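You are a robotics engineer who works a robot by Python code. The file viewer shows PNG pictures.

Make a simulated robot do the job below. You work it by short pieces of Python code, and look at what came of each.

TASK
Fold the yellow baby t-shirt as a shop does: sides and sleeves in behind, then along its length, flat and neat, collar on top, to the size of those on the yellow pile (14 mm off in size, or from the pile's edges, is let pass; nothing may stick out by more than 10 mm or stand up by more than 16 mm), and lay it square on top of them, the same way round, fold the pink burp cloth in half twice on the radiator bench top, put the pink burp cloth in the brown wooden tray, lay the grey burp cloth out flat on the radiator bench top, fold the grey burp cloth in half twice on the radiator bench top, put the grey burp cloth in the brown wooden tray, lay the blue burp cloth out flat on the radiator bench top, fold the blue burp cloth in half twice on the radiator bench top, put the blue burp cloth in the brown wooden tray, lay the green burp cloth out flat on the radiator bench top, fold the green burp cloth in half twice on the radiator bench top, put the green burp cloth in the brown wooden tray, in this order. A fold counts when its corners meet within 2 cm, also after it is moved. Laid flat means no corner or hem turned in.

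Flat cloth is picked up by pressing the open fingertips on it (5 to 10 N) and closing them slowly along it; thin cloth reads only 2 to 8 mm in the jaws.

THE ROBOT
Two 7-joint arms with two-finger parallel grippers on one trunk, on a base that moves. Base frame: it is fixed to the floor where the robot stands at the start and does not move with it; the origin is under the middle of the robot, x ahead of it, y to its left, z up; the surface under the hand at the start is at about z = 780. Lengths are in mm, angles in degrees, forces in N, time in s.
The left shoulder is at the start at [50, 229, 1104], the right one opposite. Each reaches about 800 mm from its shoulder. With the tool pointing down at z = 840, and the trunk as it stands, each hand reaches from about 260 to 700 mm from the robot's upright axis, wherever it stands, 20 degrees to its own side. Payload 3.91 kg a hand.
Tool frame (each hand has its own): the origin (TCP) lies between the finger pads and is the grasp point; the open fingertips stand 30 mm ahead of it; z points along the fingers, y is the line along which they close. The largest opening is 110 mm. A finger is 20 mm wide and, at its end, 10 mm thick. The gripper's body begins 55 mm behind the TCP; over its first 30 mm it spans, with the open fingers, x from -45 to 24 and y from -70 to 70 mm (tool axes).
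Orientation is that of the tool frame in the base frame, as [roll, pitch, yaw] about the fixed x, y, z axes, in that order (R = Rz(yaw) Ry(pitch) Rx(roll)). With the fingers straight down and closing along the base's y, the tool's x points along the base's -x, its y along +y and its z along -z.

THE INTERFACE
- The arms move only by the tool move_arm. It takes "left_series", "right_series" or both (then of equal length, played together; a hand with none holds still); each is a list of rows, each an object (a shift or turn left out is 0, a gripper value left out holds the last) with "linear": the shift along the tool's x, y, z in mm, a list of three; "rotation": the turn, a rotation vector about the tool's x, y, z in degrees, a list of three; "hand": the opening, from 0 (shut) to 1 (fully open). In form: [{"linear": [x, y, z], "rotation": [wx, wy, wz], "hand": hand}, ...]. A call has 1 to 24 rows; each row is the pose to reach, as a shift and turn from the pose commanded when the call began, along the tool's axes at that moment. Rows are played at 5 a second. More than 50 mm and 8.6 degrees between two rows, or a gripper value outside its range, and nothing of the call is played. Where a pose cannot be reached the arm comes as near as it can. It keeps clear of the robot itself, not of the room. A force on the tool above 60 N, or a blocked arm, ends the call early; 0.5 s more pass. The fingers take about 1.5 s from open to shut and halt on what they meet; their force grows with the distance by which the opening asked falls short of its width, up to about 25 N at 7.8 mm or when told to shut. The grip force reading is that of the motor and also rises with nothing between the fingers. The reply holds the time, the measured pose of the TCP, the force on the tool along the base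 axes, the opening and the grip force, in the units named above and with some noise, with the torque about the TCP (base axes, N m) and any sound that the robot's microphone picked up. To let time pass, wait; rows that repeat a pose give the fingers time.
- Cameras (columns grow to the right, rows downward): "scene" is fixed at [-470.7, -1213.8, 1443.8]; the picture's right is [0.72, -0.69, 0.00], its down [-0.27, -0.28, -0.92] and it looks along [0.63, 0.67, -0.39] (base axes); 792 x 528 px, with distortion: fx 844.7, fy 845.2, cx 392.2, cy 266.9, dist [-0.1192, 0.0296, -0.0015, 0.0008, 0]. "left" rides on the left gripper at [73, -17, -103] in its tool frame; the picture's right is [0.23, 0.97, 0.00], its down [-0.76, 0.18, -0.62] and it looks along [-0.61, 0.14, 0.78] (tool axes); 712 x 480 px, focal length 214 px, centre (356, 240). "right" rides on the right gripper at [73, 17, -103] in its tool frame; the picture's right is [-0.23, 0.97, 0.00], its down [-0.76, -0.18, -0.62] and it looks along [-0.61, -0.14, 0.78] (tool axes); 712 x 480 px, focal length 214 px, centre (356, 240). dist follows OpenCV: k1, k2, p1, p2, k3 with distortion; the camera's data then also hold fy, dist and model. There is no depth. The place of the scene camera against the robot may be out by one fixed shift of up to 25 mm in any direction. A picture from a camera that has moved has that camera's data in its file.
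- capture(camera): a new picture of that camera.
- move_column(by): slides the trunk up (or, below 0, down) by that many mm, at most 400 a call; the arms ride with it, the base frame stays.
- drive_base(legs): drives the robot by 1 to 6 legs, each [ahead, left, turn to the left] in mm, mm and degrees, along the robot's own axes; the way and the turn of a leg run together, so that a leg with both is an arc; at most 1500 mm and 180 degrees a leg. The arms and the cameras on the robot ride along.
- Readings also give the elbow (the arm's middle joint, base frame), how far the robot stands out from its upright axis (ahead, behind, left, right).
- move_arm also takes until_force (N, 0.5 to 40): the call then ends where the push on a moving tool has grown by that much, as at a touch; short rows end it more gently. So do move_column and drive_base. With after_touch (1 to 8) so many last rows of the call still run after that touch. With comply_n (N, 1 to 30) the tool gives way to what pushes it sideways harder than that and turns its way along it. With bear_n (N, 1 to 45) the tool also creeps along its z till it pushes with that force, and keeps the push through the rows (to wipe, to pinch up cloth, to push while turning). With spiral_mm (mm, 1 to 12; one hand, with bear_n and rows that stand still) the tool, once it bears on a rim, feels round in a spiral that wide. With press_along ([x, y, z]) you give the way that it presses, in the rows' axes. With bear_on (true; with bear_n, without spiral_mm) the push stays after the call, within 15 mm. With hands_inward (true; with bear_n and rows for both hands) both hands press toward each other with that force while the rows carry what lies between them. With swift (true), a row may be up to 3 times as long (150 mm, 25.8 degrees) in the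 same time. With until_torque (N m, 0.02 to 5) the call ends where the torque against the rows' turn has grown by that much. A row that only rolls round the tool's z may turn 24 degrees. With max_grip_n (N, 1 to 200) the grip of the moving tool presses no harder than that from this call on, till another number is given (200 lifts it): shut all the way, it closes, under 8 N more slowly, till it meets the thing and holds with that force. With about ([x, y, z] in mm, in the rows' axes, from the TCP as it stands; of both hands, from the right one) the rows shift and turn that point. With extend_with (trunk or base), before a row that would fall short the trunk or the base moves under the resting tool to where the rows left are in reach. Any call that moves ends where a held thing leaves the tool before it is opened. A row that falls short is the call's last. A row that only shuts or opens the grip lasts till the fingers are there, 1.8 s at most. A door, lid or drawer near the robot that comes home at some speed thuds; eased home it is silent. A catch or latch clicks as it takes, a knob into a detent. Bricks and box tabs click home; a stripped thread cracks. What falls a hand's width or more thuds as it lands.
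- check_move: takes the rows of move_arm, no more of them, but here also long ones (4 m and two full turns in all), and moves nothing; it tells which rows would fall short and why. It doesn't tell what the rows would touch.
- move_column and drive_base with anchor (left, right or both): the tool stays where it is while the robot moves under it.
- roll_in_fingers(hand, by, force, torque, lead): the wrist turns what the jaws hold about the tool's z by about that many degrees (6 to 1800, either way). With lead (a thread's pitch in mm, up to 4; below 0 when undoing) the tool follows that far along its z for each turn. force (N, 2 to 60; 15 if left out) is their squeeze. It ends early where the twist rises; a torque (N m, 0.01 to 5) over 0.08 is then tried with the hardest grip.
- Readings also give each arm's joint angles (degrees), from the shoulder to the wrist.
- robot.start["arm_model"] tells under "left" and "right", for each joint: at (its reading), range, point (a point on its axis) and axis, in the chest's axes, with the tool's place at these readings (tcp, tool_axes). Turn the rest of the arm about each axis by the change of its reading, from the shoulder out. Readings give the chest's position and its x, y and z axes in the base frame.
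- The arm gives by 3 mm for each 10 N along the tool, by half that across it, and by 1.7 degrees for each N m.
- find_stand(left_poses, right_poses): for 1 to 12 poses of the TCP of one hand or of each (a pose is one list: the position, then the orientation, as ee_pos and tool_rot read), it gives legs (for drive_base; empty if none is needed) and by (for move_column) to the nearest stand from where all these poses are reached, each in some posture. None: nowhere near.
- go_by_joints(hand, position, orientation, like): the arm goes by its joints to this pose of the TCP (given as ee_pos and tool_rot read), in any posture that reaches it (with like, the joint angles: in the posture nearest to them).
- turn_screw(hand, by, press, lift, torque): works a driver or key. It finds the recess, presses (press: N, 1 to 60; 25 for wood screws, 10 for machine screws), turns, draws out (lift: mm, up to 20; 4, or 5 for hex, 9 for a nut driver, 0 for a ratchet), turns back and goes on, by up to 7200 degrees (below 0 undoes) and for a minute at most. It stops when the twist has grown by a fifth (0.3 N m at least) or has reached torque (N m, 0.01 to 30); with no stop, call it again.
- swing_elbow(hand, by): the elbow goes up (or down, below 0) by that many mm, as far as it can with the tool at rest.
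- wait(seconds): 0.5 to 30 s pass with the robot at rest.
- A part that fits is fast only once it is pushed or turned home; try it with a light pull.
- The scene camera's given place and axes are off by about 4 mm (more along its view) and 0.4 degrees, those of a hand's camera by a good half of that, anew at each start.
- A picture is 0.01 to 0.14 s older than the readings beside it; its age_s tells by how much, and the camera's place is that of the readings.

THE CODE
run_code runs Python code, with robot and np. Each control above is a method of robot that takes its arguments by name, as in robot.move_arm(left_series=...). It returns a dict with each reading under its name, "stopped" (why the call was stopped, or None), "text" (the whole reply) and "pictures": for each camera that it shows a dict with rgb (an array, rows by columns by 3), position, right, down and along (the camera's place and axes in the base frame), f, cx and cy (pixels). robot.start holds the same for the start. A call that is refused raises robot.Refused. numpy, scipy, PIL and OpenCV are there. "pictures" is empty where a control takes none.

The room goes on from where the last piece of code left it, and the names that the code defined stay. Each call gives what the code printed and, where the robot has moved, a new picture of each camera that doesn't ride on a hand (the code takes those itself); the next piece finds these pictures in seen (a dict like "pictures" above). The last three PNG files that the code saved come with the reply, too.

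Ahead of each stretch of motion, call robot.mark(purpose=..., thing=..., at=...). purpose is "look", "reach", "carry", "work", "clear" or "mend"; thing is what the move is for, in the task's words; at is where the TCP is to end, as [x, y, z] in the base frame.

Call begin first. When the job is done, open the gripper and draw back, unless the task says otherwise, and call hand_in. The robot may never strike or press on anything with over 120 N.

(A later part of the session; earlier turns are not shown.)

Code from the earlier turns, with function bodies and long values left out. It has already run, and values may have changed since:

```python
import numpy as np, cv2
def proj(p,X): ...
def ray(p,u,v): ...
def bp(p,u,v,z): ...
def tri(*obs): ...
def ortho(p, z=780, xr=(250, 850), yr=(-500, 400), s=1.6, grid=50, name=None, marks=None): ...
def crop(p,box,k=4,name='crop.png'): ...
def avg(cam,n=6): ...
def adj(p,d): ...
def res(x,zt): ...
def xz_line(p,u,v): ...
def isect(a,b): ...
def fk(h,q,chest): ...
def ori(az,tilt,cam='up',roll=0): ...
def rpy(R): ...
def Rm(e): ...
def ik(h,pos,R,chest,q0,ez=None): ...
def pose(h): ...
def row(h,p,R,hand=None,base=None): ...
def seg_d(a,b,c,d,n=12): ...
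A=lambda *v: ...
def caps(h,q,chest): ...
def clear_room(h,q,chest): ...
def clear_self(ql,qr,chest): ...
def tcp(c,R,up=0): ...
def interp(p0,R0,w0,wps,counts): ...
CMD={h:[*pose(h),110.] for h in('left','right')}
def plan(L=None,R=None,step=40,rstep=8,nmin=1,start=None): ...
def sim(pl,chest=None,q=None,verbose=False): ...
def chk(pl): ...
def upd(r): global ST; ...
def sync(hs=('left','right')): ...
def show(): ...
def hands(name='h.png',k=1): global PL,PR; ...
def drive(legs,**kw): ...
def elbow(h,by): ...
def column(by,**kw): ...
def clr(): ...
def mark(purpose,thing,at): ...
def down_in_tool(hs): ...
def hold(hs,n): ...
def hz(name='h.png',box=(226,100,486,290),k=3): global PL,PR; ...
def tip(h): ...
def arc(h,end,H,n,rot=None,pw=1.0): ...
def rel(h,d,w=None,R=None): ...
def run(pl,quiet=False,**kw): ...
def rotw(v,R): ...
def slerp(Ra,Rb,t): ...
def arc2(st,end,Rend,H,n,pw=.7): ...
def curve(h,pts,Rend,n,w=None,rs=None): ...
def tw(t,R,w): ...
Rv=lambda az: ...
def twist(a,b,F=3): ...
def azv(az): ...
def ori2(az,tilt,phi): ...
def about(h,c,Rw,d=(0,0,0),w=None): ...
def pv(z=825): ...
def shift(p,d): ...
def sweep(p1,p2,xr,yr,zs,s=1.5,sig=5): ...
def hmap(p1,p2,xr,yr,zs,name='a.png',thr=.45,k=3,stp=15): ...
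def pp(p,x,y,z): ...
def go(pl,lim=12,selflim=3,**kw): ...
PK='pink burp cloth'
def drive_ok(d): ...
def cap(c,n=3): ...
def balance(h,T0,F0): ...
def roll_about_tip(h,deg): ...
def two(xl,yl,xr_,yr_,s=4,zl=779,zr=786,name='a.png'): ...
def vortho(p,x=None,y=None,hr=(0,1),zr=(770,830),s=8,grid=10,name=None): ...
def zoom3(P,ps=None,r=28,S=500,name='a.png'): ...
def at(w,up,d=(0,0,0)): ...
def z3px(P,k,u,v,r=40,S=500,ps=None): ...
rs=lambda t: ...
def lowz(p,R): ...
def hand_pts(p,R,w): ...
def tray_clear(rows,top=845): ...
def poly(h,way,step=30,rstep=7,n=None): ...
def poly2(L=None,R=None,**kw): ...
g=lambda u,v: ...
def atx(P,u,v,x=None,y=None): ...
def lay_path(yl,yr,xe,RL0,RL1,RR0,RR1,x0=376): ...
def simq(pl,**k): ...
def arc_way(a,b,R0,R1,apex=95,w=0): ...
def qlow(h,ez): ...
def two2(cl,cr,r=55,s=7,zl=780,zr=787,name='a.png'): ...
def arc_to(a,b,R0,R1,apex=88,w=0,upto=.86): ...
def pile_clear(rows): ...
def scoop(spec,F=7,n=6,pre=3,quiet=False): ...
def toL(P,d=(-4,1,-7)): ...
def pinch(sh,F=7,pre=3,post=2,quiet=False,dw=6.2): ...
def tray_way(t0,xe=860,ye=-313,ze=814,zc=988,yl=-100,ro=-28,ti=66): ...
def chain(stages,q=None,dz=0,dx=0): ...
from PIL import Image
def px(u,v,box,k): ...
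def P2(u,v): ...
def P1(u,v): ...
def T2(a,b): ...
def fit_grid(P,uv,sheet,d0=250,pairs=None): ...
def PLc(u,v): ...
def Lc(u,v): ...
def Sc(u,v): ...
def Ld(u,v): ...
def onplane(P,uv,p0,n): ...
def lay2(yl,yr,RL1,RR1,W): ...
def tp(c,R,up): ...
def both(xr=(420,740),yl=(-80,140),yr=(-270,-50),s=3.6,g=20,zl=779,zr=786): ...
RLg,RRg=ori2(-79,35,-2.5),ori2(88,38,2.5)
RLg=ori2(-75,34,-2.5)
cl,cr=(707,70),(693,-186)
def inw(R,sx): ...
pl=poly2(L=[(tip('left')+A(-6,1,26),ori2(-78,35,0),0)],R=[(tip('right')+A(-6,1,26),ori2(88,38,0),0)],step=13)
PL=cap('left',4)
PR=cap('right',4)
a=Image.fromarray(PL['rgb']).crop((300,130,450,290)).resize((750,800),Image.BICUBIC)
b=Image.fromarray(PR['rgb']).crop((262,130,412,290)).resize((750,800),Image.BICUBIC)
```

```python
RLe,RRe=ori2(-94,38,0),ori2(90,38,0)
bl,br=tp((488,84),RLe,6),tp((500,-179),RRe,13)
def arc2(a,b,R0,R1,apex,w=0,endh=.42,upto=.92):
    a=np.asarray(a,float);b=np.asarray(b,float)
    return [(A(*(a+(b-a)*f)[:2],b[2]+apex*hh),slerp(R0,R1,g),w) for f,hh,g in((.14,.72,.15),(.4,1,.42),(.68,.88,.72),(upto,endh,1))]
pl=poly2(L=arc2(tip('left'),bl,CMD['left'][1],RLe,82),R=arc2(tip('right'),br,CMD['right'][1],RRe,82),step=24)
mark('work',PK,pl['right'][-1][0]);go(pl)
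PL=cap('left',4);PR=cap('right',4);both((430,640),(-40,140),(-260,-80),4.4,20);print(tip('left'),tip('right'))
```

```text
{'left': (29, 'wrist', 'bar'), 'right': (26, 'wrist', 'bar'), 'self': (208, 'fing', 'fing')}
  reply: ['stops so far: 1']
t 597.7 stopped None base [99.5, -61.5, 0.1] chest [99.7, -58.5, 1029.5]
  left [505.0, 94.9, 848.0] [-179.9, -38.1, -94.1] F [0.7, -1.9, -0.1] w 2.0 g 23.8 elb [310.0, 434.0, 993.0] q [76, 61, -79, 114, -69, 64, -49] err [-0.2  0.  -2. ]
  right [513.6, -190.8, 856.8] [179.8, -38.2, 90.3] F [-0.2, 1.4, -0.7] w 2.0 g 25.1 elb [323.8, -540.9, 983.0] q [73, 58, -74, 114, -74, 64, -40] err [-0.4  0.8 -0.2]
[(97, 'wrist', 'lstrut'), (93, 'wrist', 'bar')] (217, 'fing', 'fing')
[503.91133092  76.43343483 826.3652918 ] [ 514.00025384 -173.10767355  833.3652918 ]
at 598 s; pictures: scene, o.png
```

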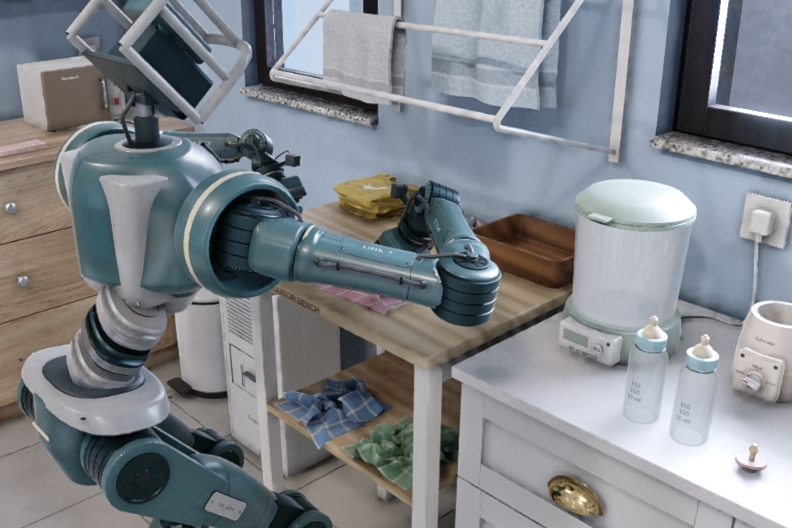

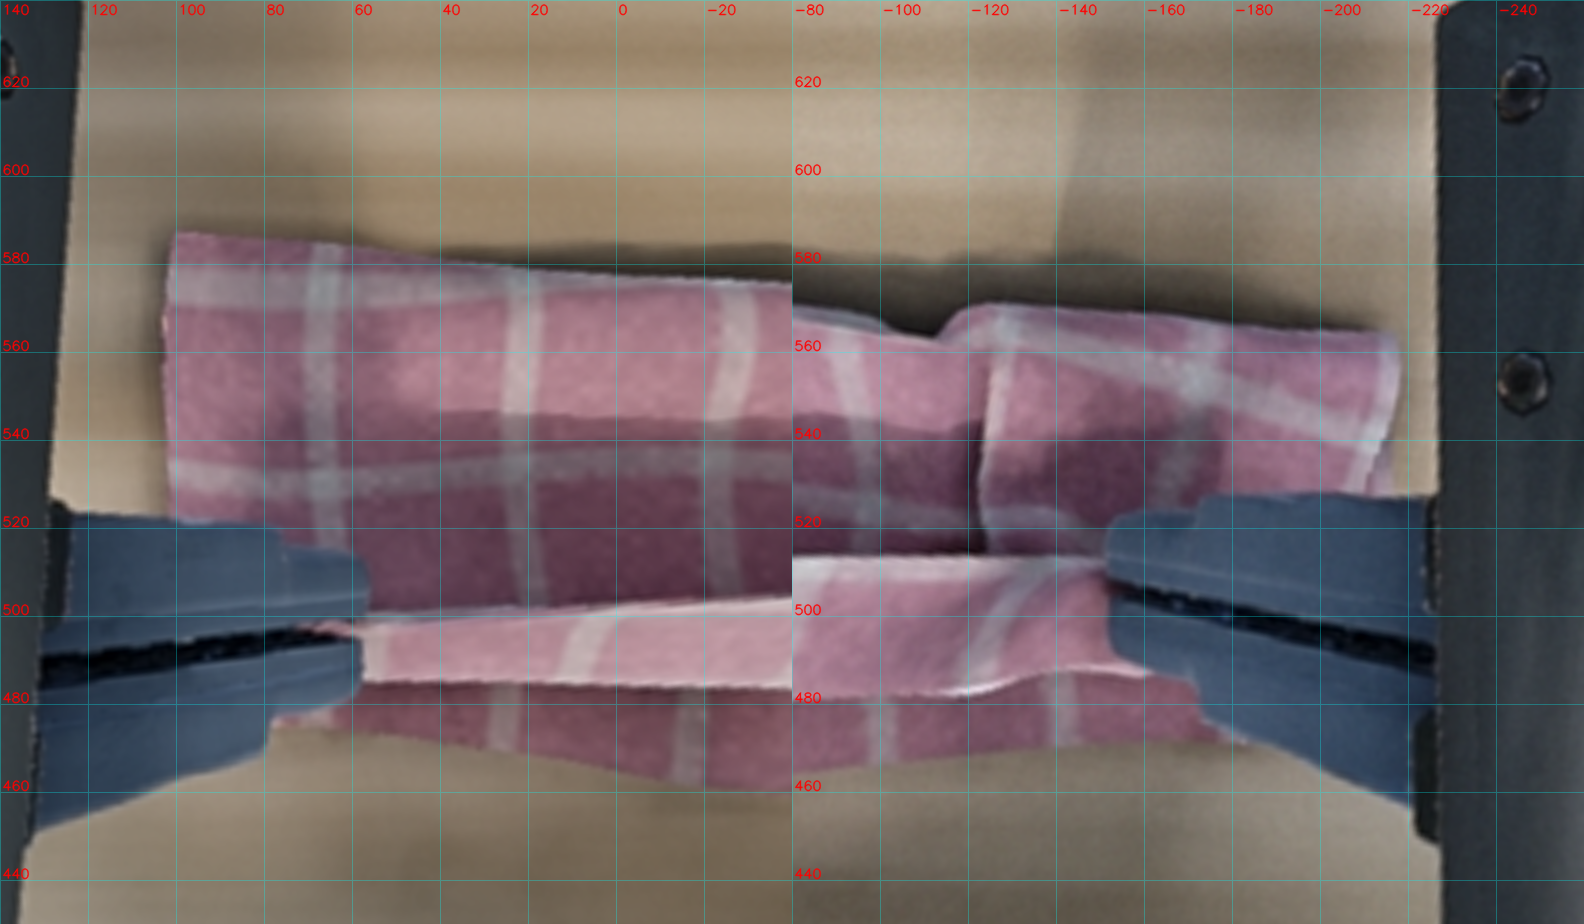

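```python
RLr,RRr=ori2(-92,36,22),ori2(90,36,-22)
pl=poly2(L=[((535,75,862),ori2(-93,37,12),0),((580,73,878),RLr,0),((604,72,876),RLr,0)],R=[((542,-173,868),ori2(90,37,-12),0),((582,-174,880),RRr,0),((604,-175,874),RRr,0)],step=20)
mark('mend',PK,pl['right'][-1][0]);go(pl)
PL=cap('left',4);PR=cap('right',4);both((430,680),(-40,140),(-260,-80),4.4,20);PS=cap('scene',3);crop(PS,(290,200,460,330),6,'c.png')
```

```text
{'left': (49, 'wrist', 'bar'), 'right': (52, 'wrist', 'bar'), 'self': (215, 'fing', 'fing')}
  reply: ['stops so far: 1']
t 599.5 stopped None base [99.5, -61.5, 0.1] chest [99.7, -58.5, 1029.3]
  left [595.2, 89.4, 897.0] [-153.0, -32.9, -107.5] F [-0.1, -0.6, -0.1] w 2.0 g 23.6 elb [333.9, 417.9, 1001.0] q [80, 56, -75, 108, -82, 57, -52] err [-0.3 -0.5 -1.5]
  right [594.8, -191.9, 896.4] [153.2, -33.0, 105.4] F [-0.6, -0.1, -0.5] w 2.0 g 24.7 elb [342.1, -528.1, 990.0] q [76, 54, -71, 109, -88, 59, -46] err [-0.1  0.7 -0.1]
[(50, 'wrist', 'bar'), (54, 'wrist', 'bar')] (214, 'fing', 'fing')
at 600 s; pictures: scene, o.png, c.png
```

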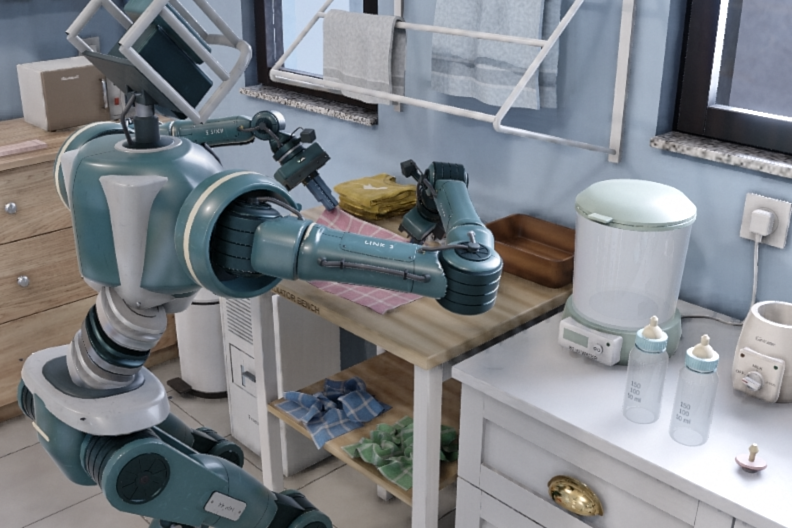

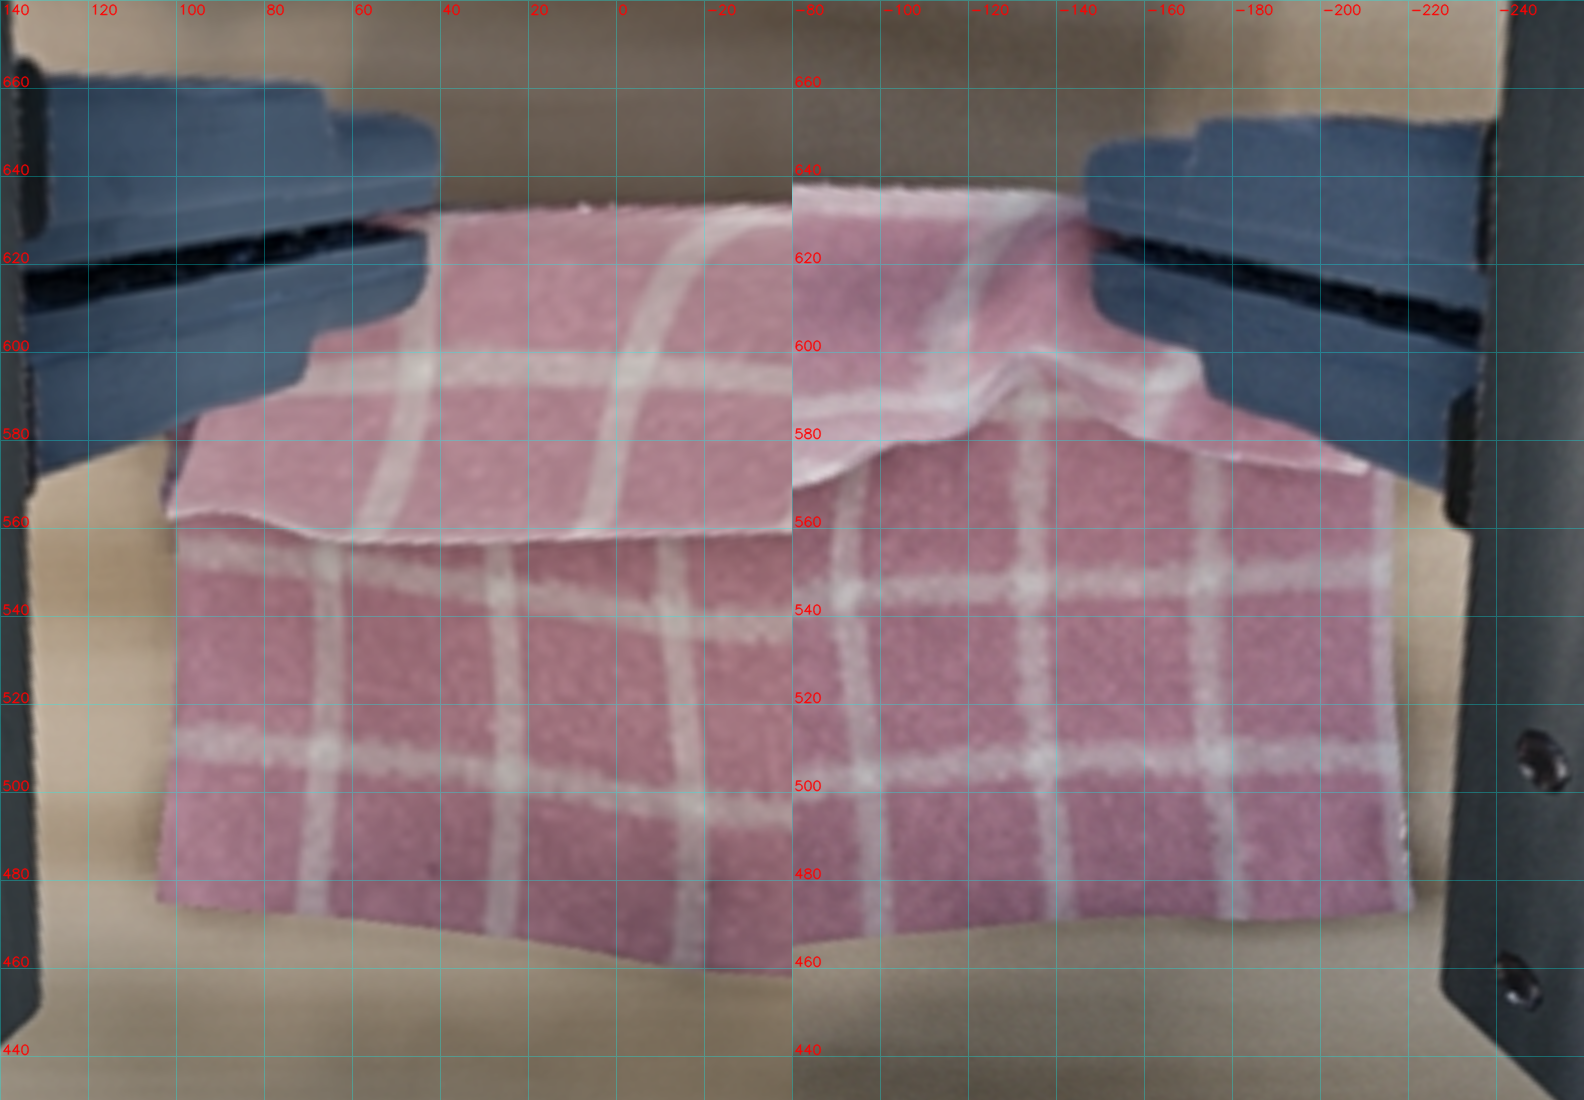

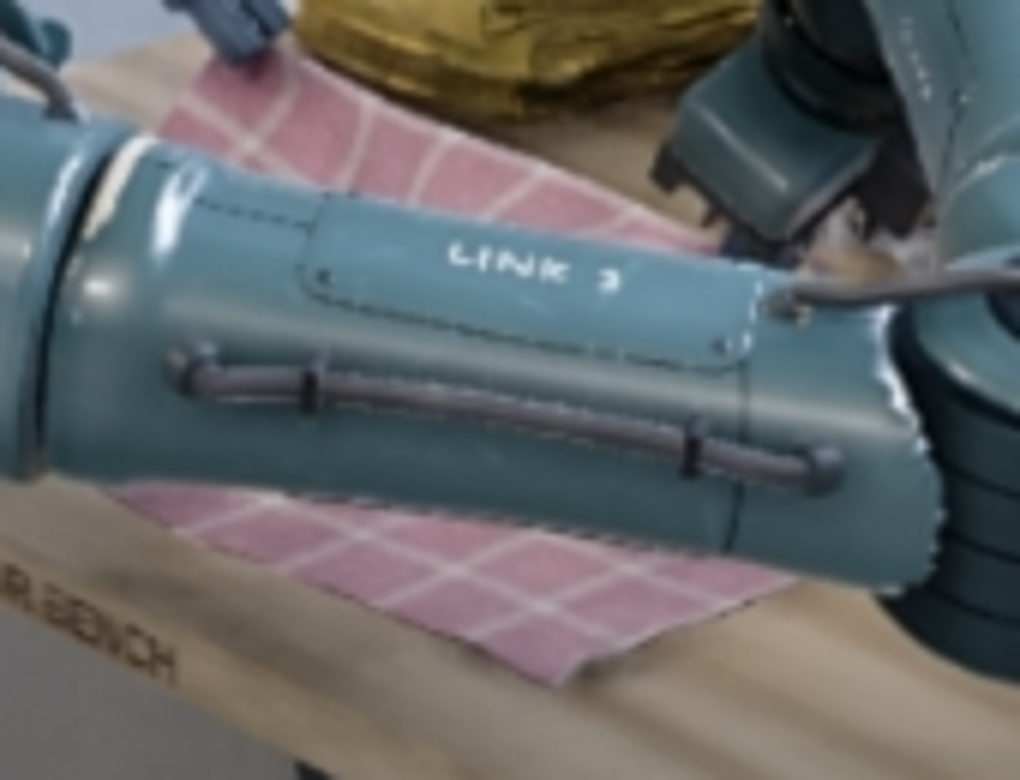

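```python
def circ(xc,z0,r,y,R,angs,w=0): return [((xc-r*np.sin(np.radians(a)),y,z0+r*np.cos(np.radians(a))),R,w) for a in angs]
pl=poly2(L=circ(597,783,114,74,RLr,(5,25,45,60)),R=circ(596,790,104,-173,RRr,(5,25,45,60)),step=20)
mark('work',PK,pl['right'][-1][0]);go(pl)
PL=cap('left',4);PR=cap('right',4);both((430,640),(-40,140),(-260,-80),4.4,20);print(tip('left'),tip('right'))
```

```text
{'left': (38, 'wrist', 'bar'), 'right': (43, 'wrist', 'bar'), 'self': (215, 'fing', 'fing')}
  reply: ['stops so far: 1']
t 601.9 stopped None base [99.5, -61.5, 0.1] chest [99.7, -58.4, 1028.3]
  left [489.7, 91.8, 861.1] [-153.4, -32.8, -107.2] F [-0.1, -1.6, -0.1] w 2.0 g 23.8 elb [269.9, 455.9, 1001.0] q [75, 70, -79, 131, -92, 50, -40] err [-0.1 -0.1 -1.4]
  right [497.0, -190.6, 864.0] [153.1, -33.0, 105.4] F [-0.2, 0.3, -0.6] w 2.0 g 25.0 elb [289.0, -562.8, 989.1] q [72, 66, -75, 131, -98, 52, -33] err [ 0.2  0.  -0.5]
[(142, 'wrist', 'lstrut'), (140, 'wrist', 'bar')] (215, 'fing', 'fing')
[498.27310397  74.         840.        ] [ 505.93335801 -173.          842.        ]
at 602 s; pictures: scene, o.png
```

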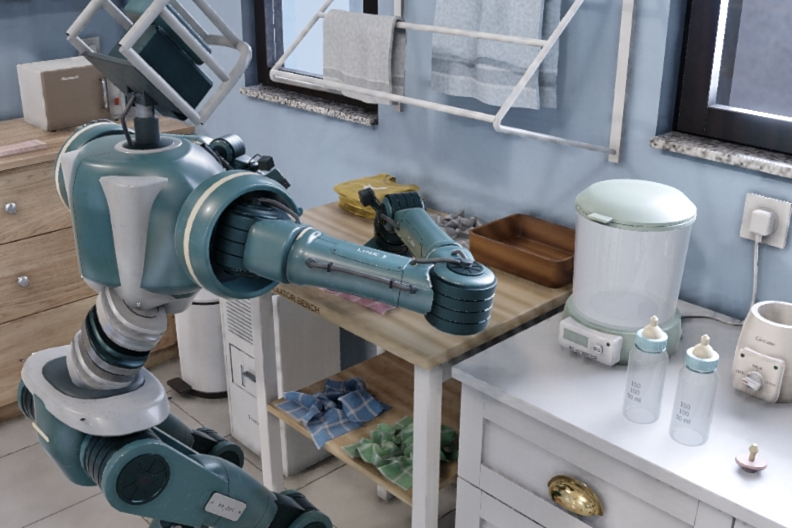

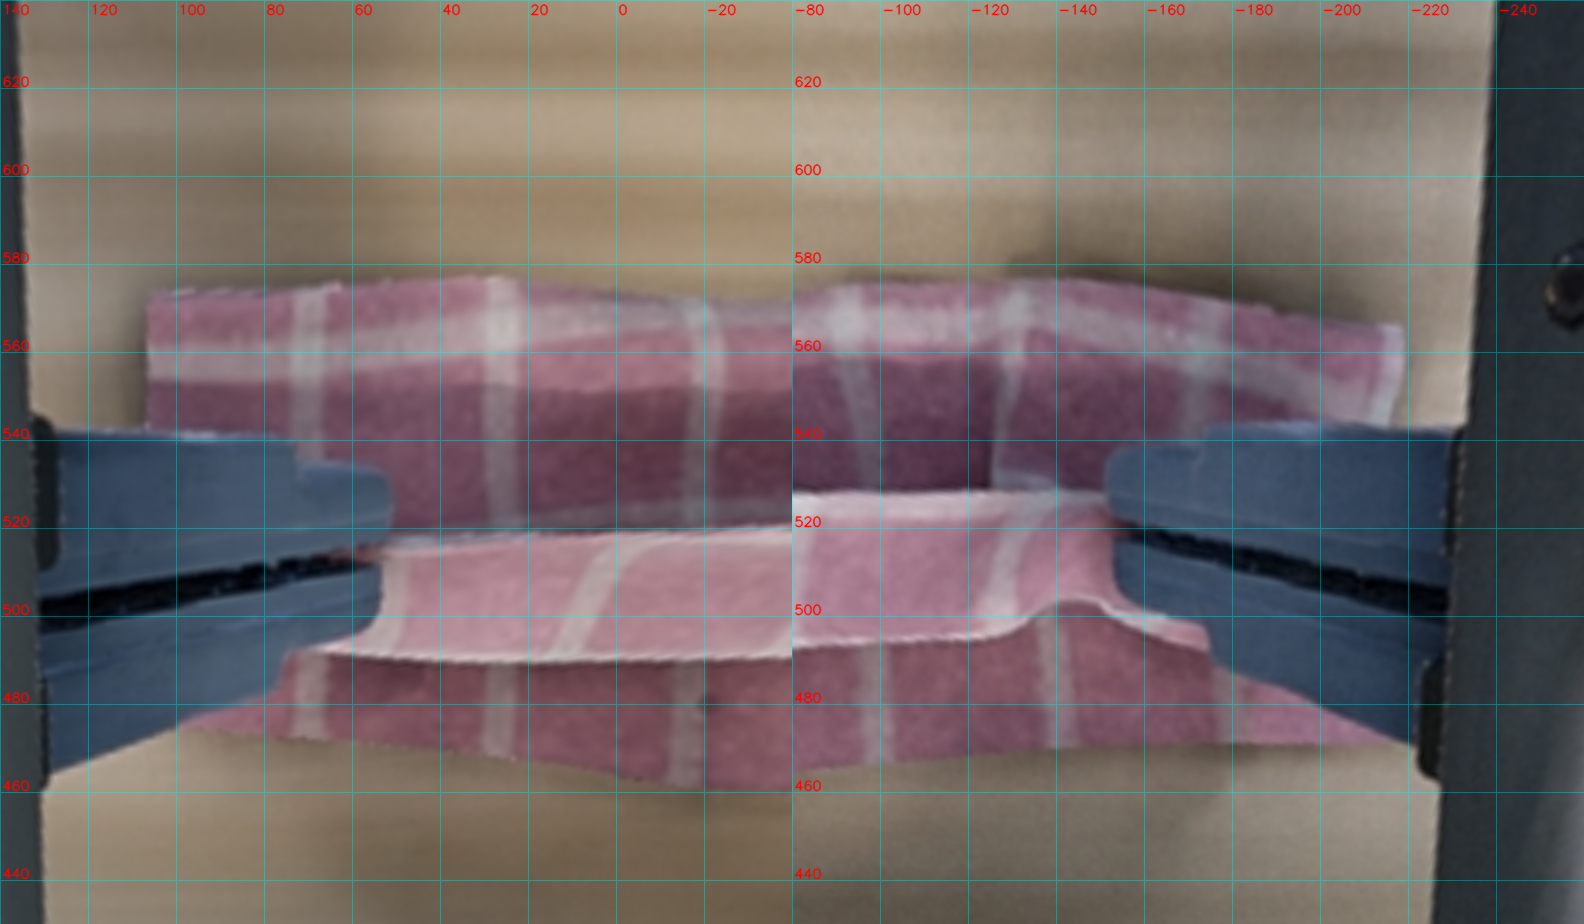

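```python
def hp(h,x,y,hh): return A(x,y,(783 if h=='left' else 790)+hh)
RL0_,RR0_=ori2(-88,36,0),ori2(90,36,0)
L=[(hp('left',545,73,84),ori2(-91,36,14),0),(hp('left',600,71,92),ori2(-89,36,4),0),(hp('left',642,70,68),RL0_,0)]
R_=[(hp('right',548,-174,80),ori2(90,36,-14),0),(hp('right',595,-176,86),ori2(90,36,-4),0),(hp('right',632,-177,64),RR0_,0)]
pl=poly2(L=L,R=R_,step=22);mark('mend',PK,pl['right'][-1][0]);go(pl)
PL=cap('left',4);PR=cap('right',4);both((430,700),(-40,140),(-260,-80),4,20)
```

```text
{'left': (29, 'wrist', 'bar'), 'right': (28, 'wrist', 'bar'), 'self': (215, 'fing', 'fing')}
  reply: ['stops so far: 1']
t 604.0 stopped None base [99.5, -61.5, 0.1] chest [99.6, -58.3, 1027.9]
  left [641.3, 87.4, 873.9] [-179.5, -35.8, -88.4] F [0.5, -1.2, 0.2] w 2.0 g 23.9 elb [389.1, 366.0, 999.8] q [82, 43, -78, 82, -69, 73, -53] err [-0.1 -0.2 -1.4]
  right [632.1, -193.9, 877.6] [179.7, -35.8, 90.3] F [-0.1, 0.5, -0.8] w 2.0 g 24.6 elb [391.1, -479.9, 991.0] q [80, 42, -74, 83, -71, 75, -52] err [ 0.1  0.7 -0.7]
[(40, 'wrist', 'lstrut'), (43, 'wrist', 'rstrut')] (214, 'fing', 'fing')
at 604 s; pictures: scene, o.png
```

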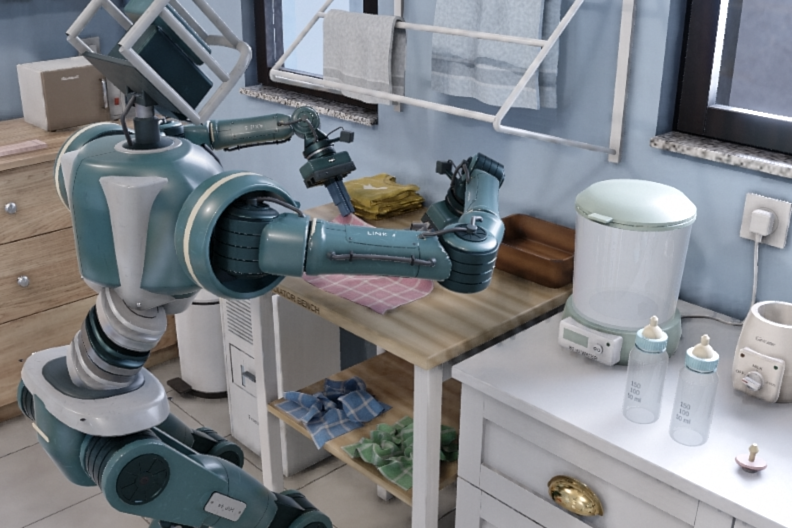

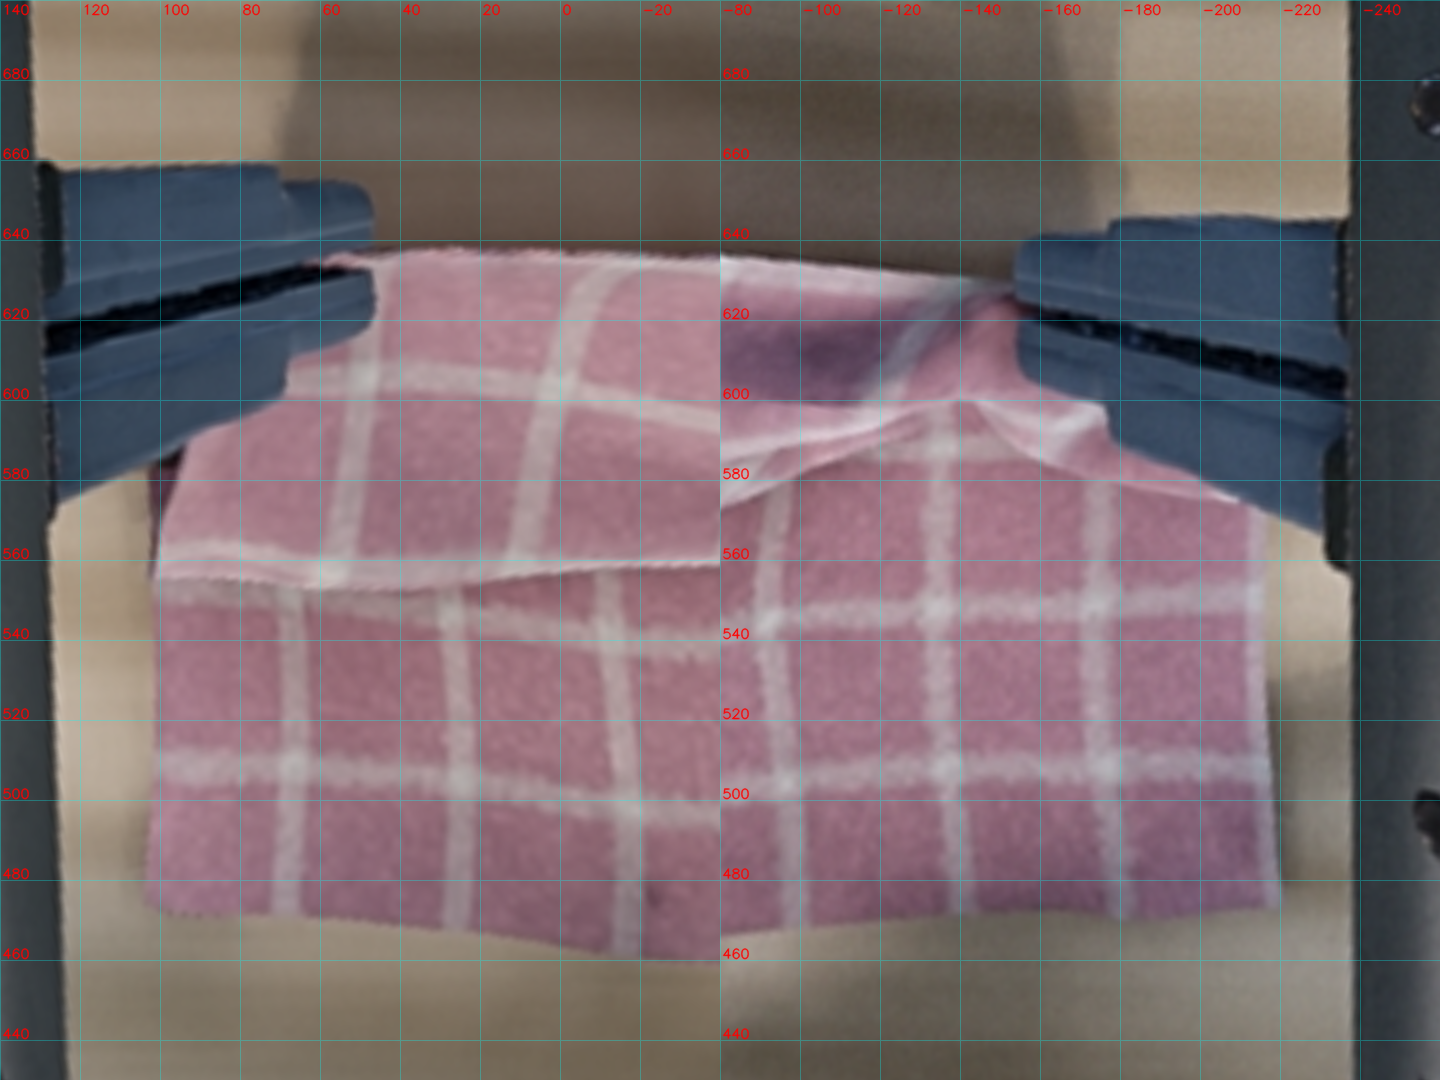

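```python
L=[(hp('left',668,68,58),RL0_,0),(hp('left',686,66,46),ori2(-84,36,0),0)]
R_=[(hp('right',658,-179,54),RR0_,0),(hp('right',675,-180,42),RR0_,0)]
pl=poly2(L=L,R=R_,step=18);print(pile_clear(pl['left']));mark('mend',PK,pl['right'][-1][0]);go(pl)
PL=cap('left',4);PR=cap('right',4);both((430,720),(-40,140),(-260,-80),4,20)
```

```text
32.4
{'left': (39, 'wrist', 'lstrut'), 'right': (43, 'wrist', 'rstrut'), 'self': (214, 'fing', 'fing')}
  reply: ['stops so far: 1']
t 605.2 stopped None base [99.5, -61.5, 0.1] chest [99.5, -58.4, 1028.0]
  left [683.7, 83.7, 852.6] [-179.7, -35.8, -84.4] F [0.0, -0.7, -0.1] w 2.0 g 23.4 elb [407.9, 338.2, 992.0] q [81, 36, -78, 70, -70, 72, -56] err [-0.5  0.2 -0.7]
  right [675.5, -196.7, 855.7] [179.8, -35.8, 90.3] F [-0.8, 0.1, -0.7] w 2.0 g 24.7 elb [410.9, -450.0, 984.1] q [79, 35, -74, 69, -71, 77, -60] err [ 0.5  0.9 -0.6]
[(48, 'wrist', 'towel2'), (49, 'wrist', 'rstrut')] (213, 'fing', 'fing')
at 605 s; pictures: scene, o.png
```

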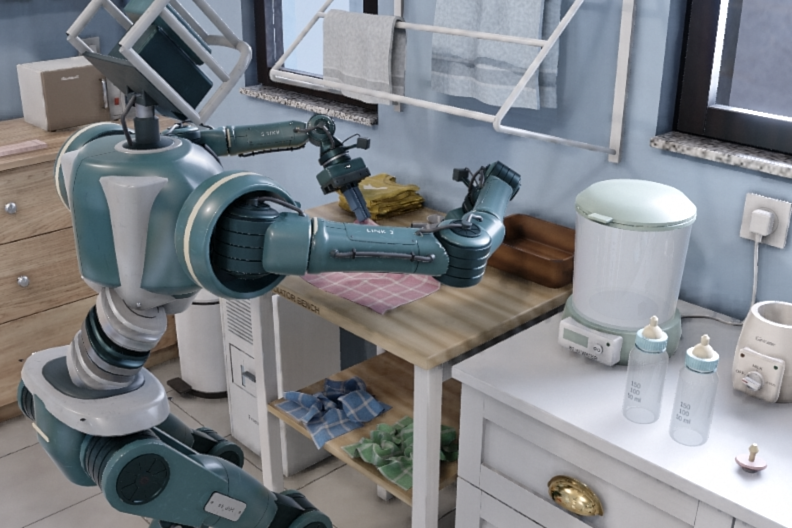

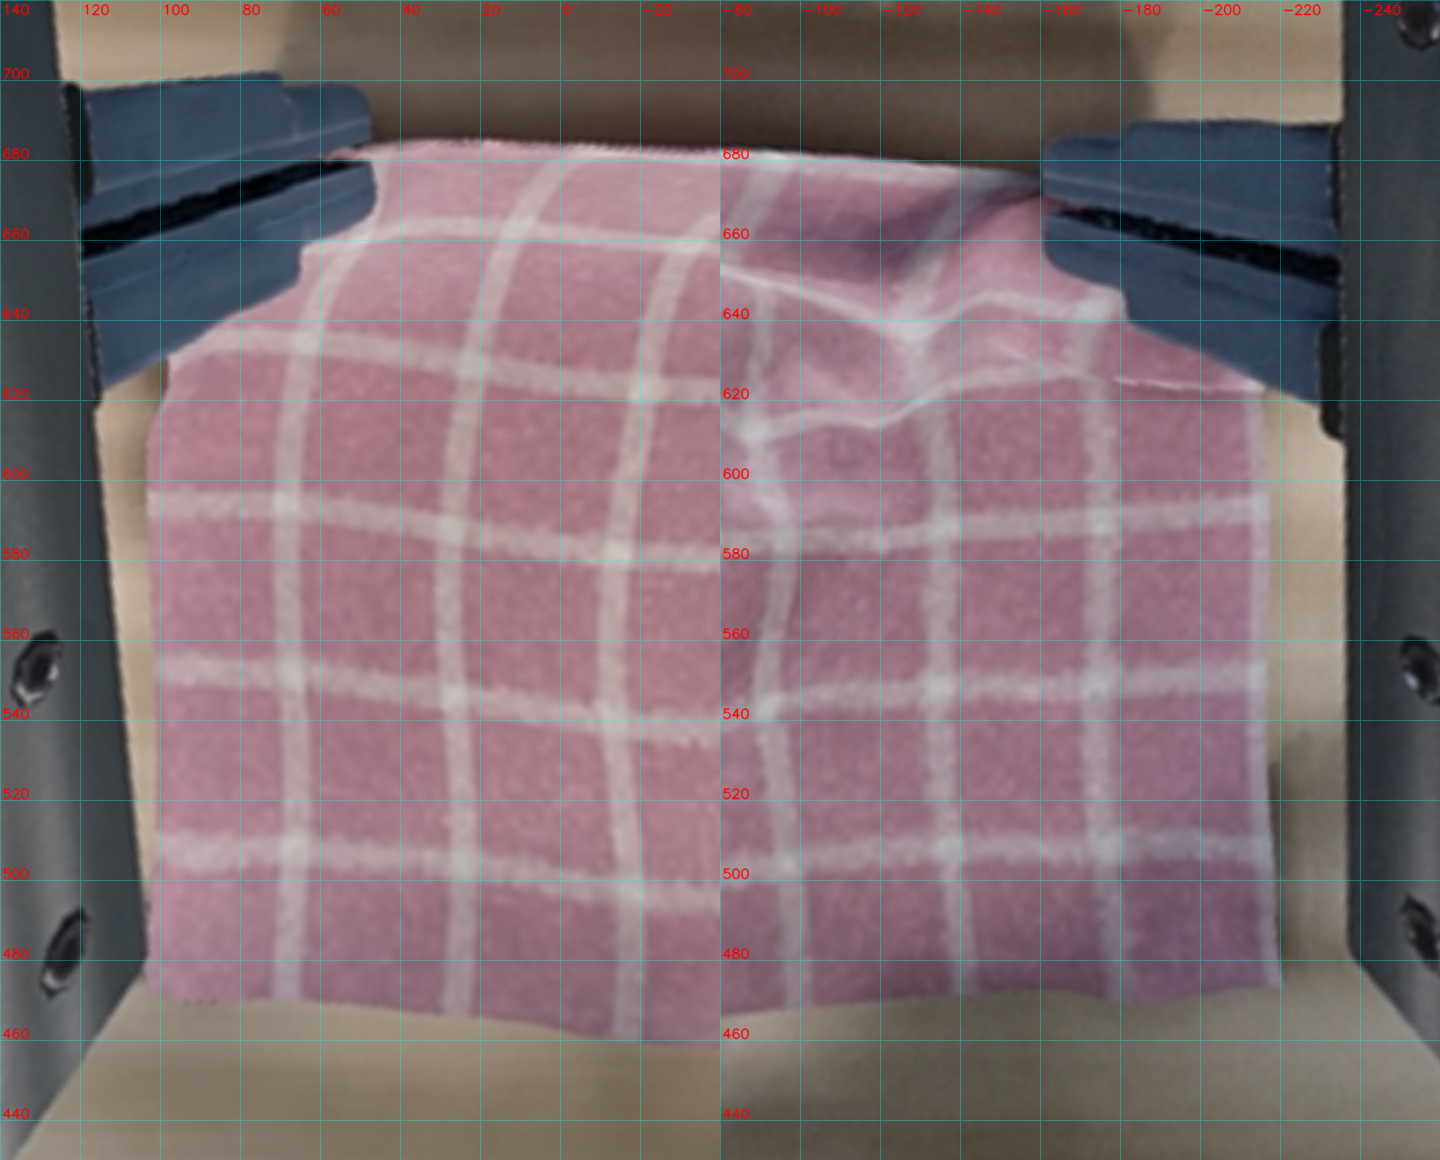

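```python
def fold_way(h,y0,y1,pts,az,sg,ti=36):
    x0,x1=pts[0][0],pts[-1][0]
    return [(hp(h,x,y0+(y1-y0)*(x0-x)/(x0-x1),hh),ori2(az,ti,sg*ro),0) for x,hh,ro in pts]
P=[(664,74,6),(622,86,16),(580,62,22),(540,36,22),(508,19,22)]
pl=poly2(L=fold_way('left',67,74,P,-91,1),R=fold_way('right',-179,-173,P,90,-1),step=20)
print([round(lowz(*pl[h][-1][:2])) for h in pl])
mark('work',PK,pl['right'][-1][0]);go(pl)
PL=cap('left',4);PR=cap('right',4);both((430,640),(-40,140),(-260,-80),4.4,20)
```

```text
[815, 822]
{'left': (33, 'wrist', 'lstrut'), 'right': (32, 'wrist', 'rstrut'), 'self': (214, 'fing', 'fing')}
  reply: ['stops so far: 1']
t 607.8 stopped None base [99.5, -61.5, 0.1] chest [99.6, -58.4, 1028.5]
  left [498.8, 92.1, 823.0] [-153.3, -33.1, -106.5] F [0.1, -1.0, 0.1] w 2.0 g 23.5 elb [272.9, 451.9, 985.9] q [70, 69, -81, 128, -98, 45, -41] err [-0.4  0.3 -1.5]
  right [499.4, -190.8, 830.9] [153.7, -33.2, 105.3] F [0.0, 0.1, -0.7] w 2.0 g 24.6 elb [289.0, -560.9, 980.1] q [69, 66, -78, 129, -101, 48, -34] err [ 0.5 -0.2 -0.6]
[(164, 'wrist', 'lstrut'), (160, 'wrist', 'bar')] (215, 'fing', 'fing')
at 608 s; pictures: scene, o.png
```

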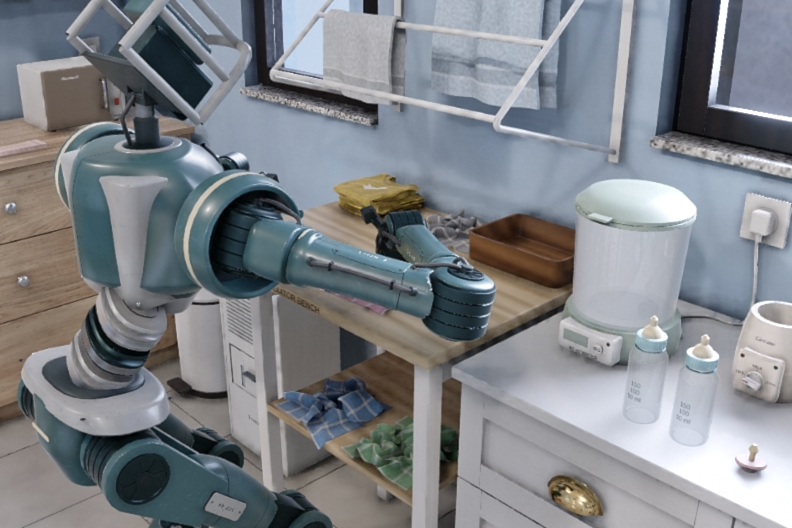

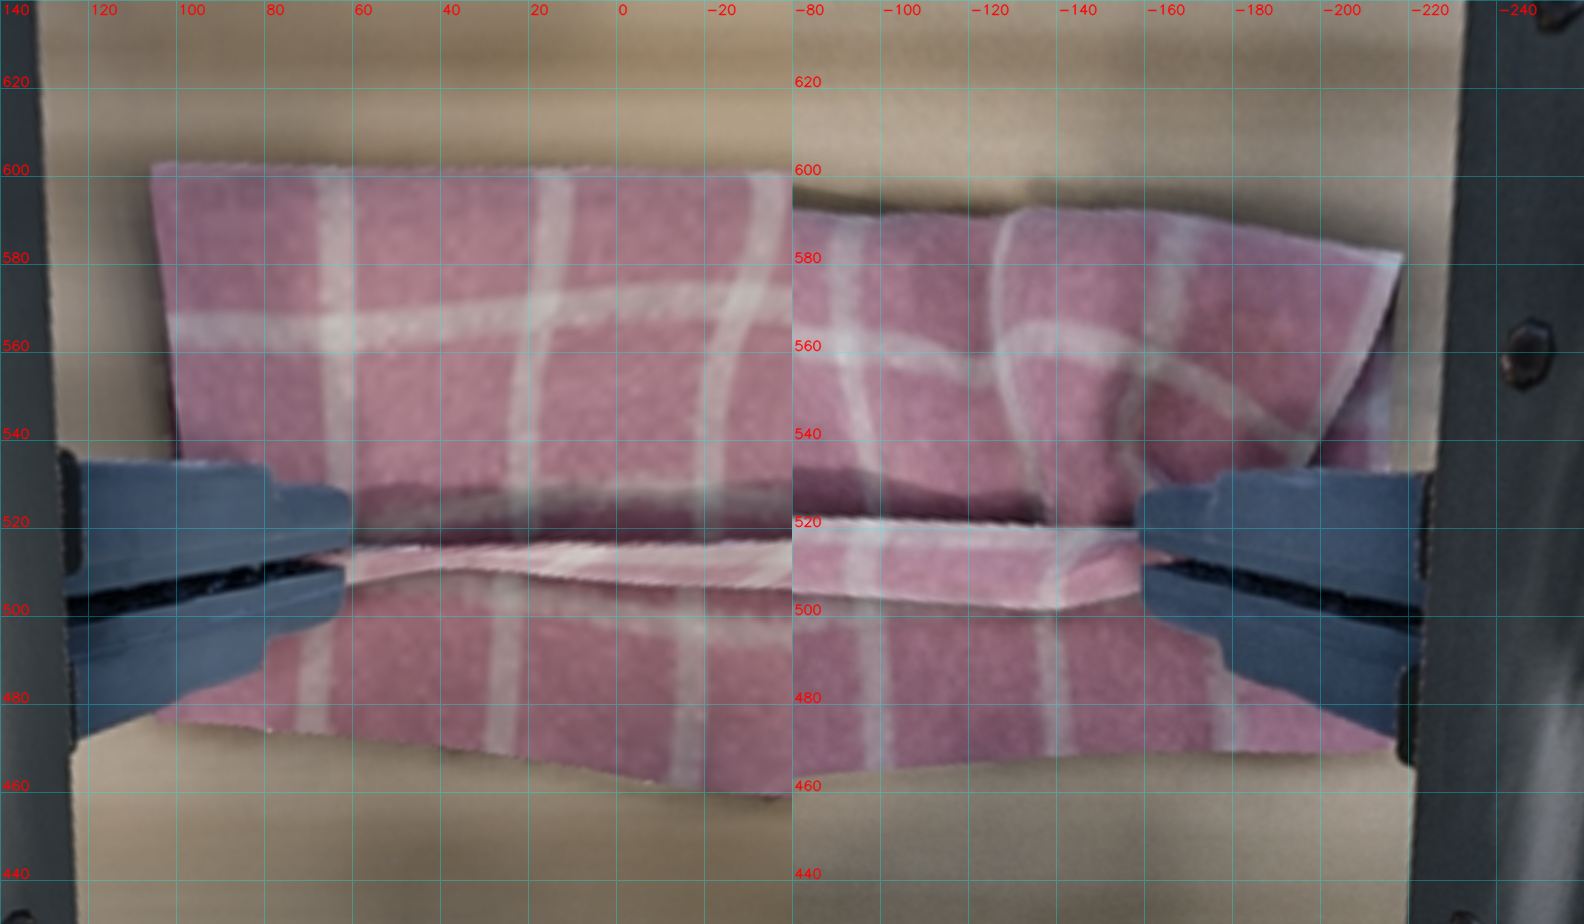

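```python
RLe,RRe=ori2(-91,34,22),ori2(90,24,-22)
pl=poly2(L=[(hp('left',497,73,12),RLe,0),(hp('left',490,73,8),RLe,0)],R=[(hp('right',498,-174,12),ori2(90,29,-22),0),(hp('right',491,-175,8),RRe,0)],step=12)
print([round(lowz(*pl[h][-1][:2])) for h in pl])
mark('work',PK,pl['right'][-1][0]);go(pl,quiet=True)
tl,tr=tip('left'),tip('right')
mark('clear',PK,tr+A(0,-20,60))
run({h:[(CMD[h][0]+A(0,0,dz),CMD[h][1],w) for w,dz in((12,1),(18,2),(18,2))] for h in('left','right')},quiet=True)
pl=poly2(L=[(tl+A(-8,2,16),RLe,20),(tl+A(0,14,45),ori2(-90,35,10),26),(tl+A(14,30,70),ori(-85,36),30)],R=[(tr+A(-8,-3,16),RRe,20),(tr+A(2,-15,45),ori2(70,32,-10),26),(tr+A(30,-25,70),ori(40,38),30)],step=18)
go(pl)
PL=cap('left',4);PR=cap('right',4);both((430,640),(-40,140),(-260,-80),4.4,20);hands()
```

```text
[807, 827]
{'left': (172, 'wrist', 'lstrut'), 'right': (165, 'wrist', 'bar'), 'self': (198, 'cam', 'cam')}
  reply: ['stops so far: 1']
  reply: ['stops so far: 1']
{'left': (73, 'wrist', 'lstrut'), 'right': (106, 'cam', 'bar'), 'self': (203, 'cam', 'cam')}
  reply: ['stops so far: 1']
t 612.1 stopped None base [99.5, -61.5, 0.1] chest [99.8, -58.5, 1026.2]
  left [502.1, 120.0, 883.8] [-179.6, -35.9, -85.4] F [0.3, -0.4, -0.1] w 30.0 g 0.0 elb [286.9, 449.0, 1007.0] q [80, 67, -76, 118, -70, 66, -38] err [-0.4 -0.6 -1.5]
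  right [508.0, -212.0, 891.3] [179.9, -38.0, 40.2] F [0.0, -0.9, -0.5] w 29.0 g 0.1 elb [297.8, -559.0, 996.8] q [76, 65, -72, 135, -109, 66, 33] err [ 1.1 -0.1 -0.3]
[(74, 'wrist', 'lstrut'), (106, 'cam', 'bar')] (269, 'fing', 'fing')
at 612 s; pictures: scene, o.png, h.png
```

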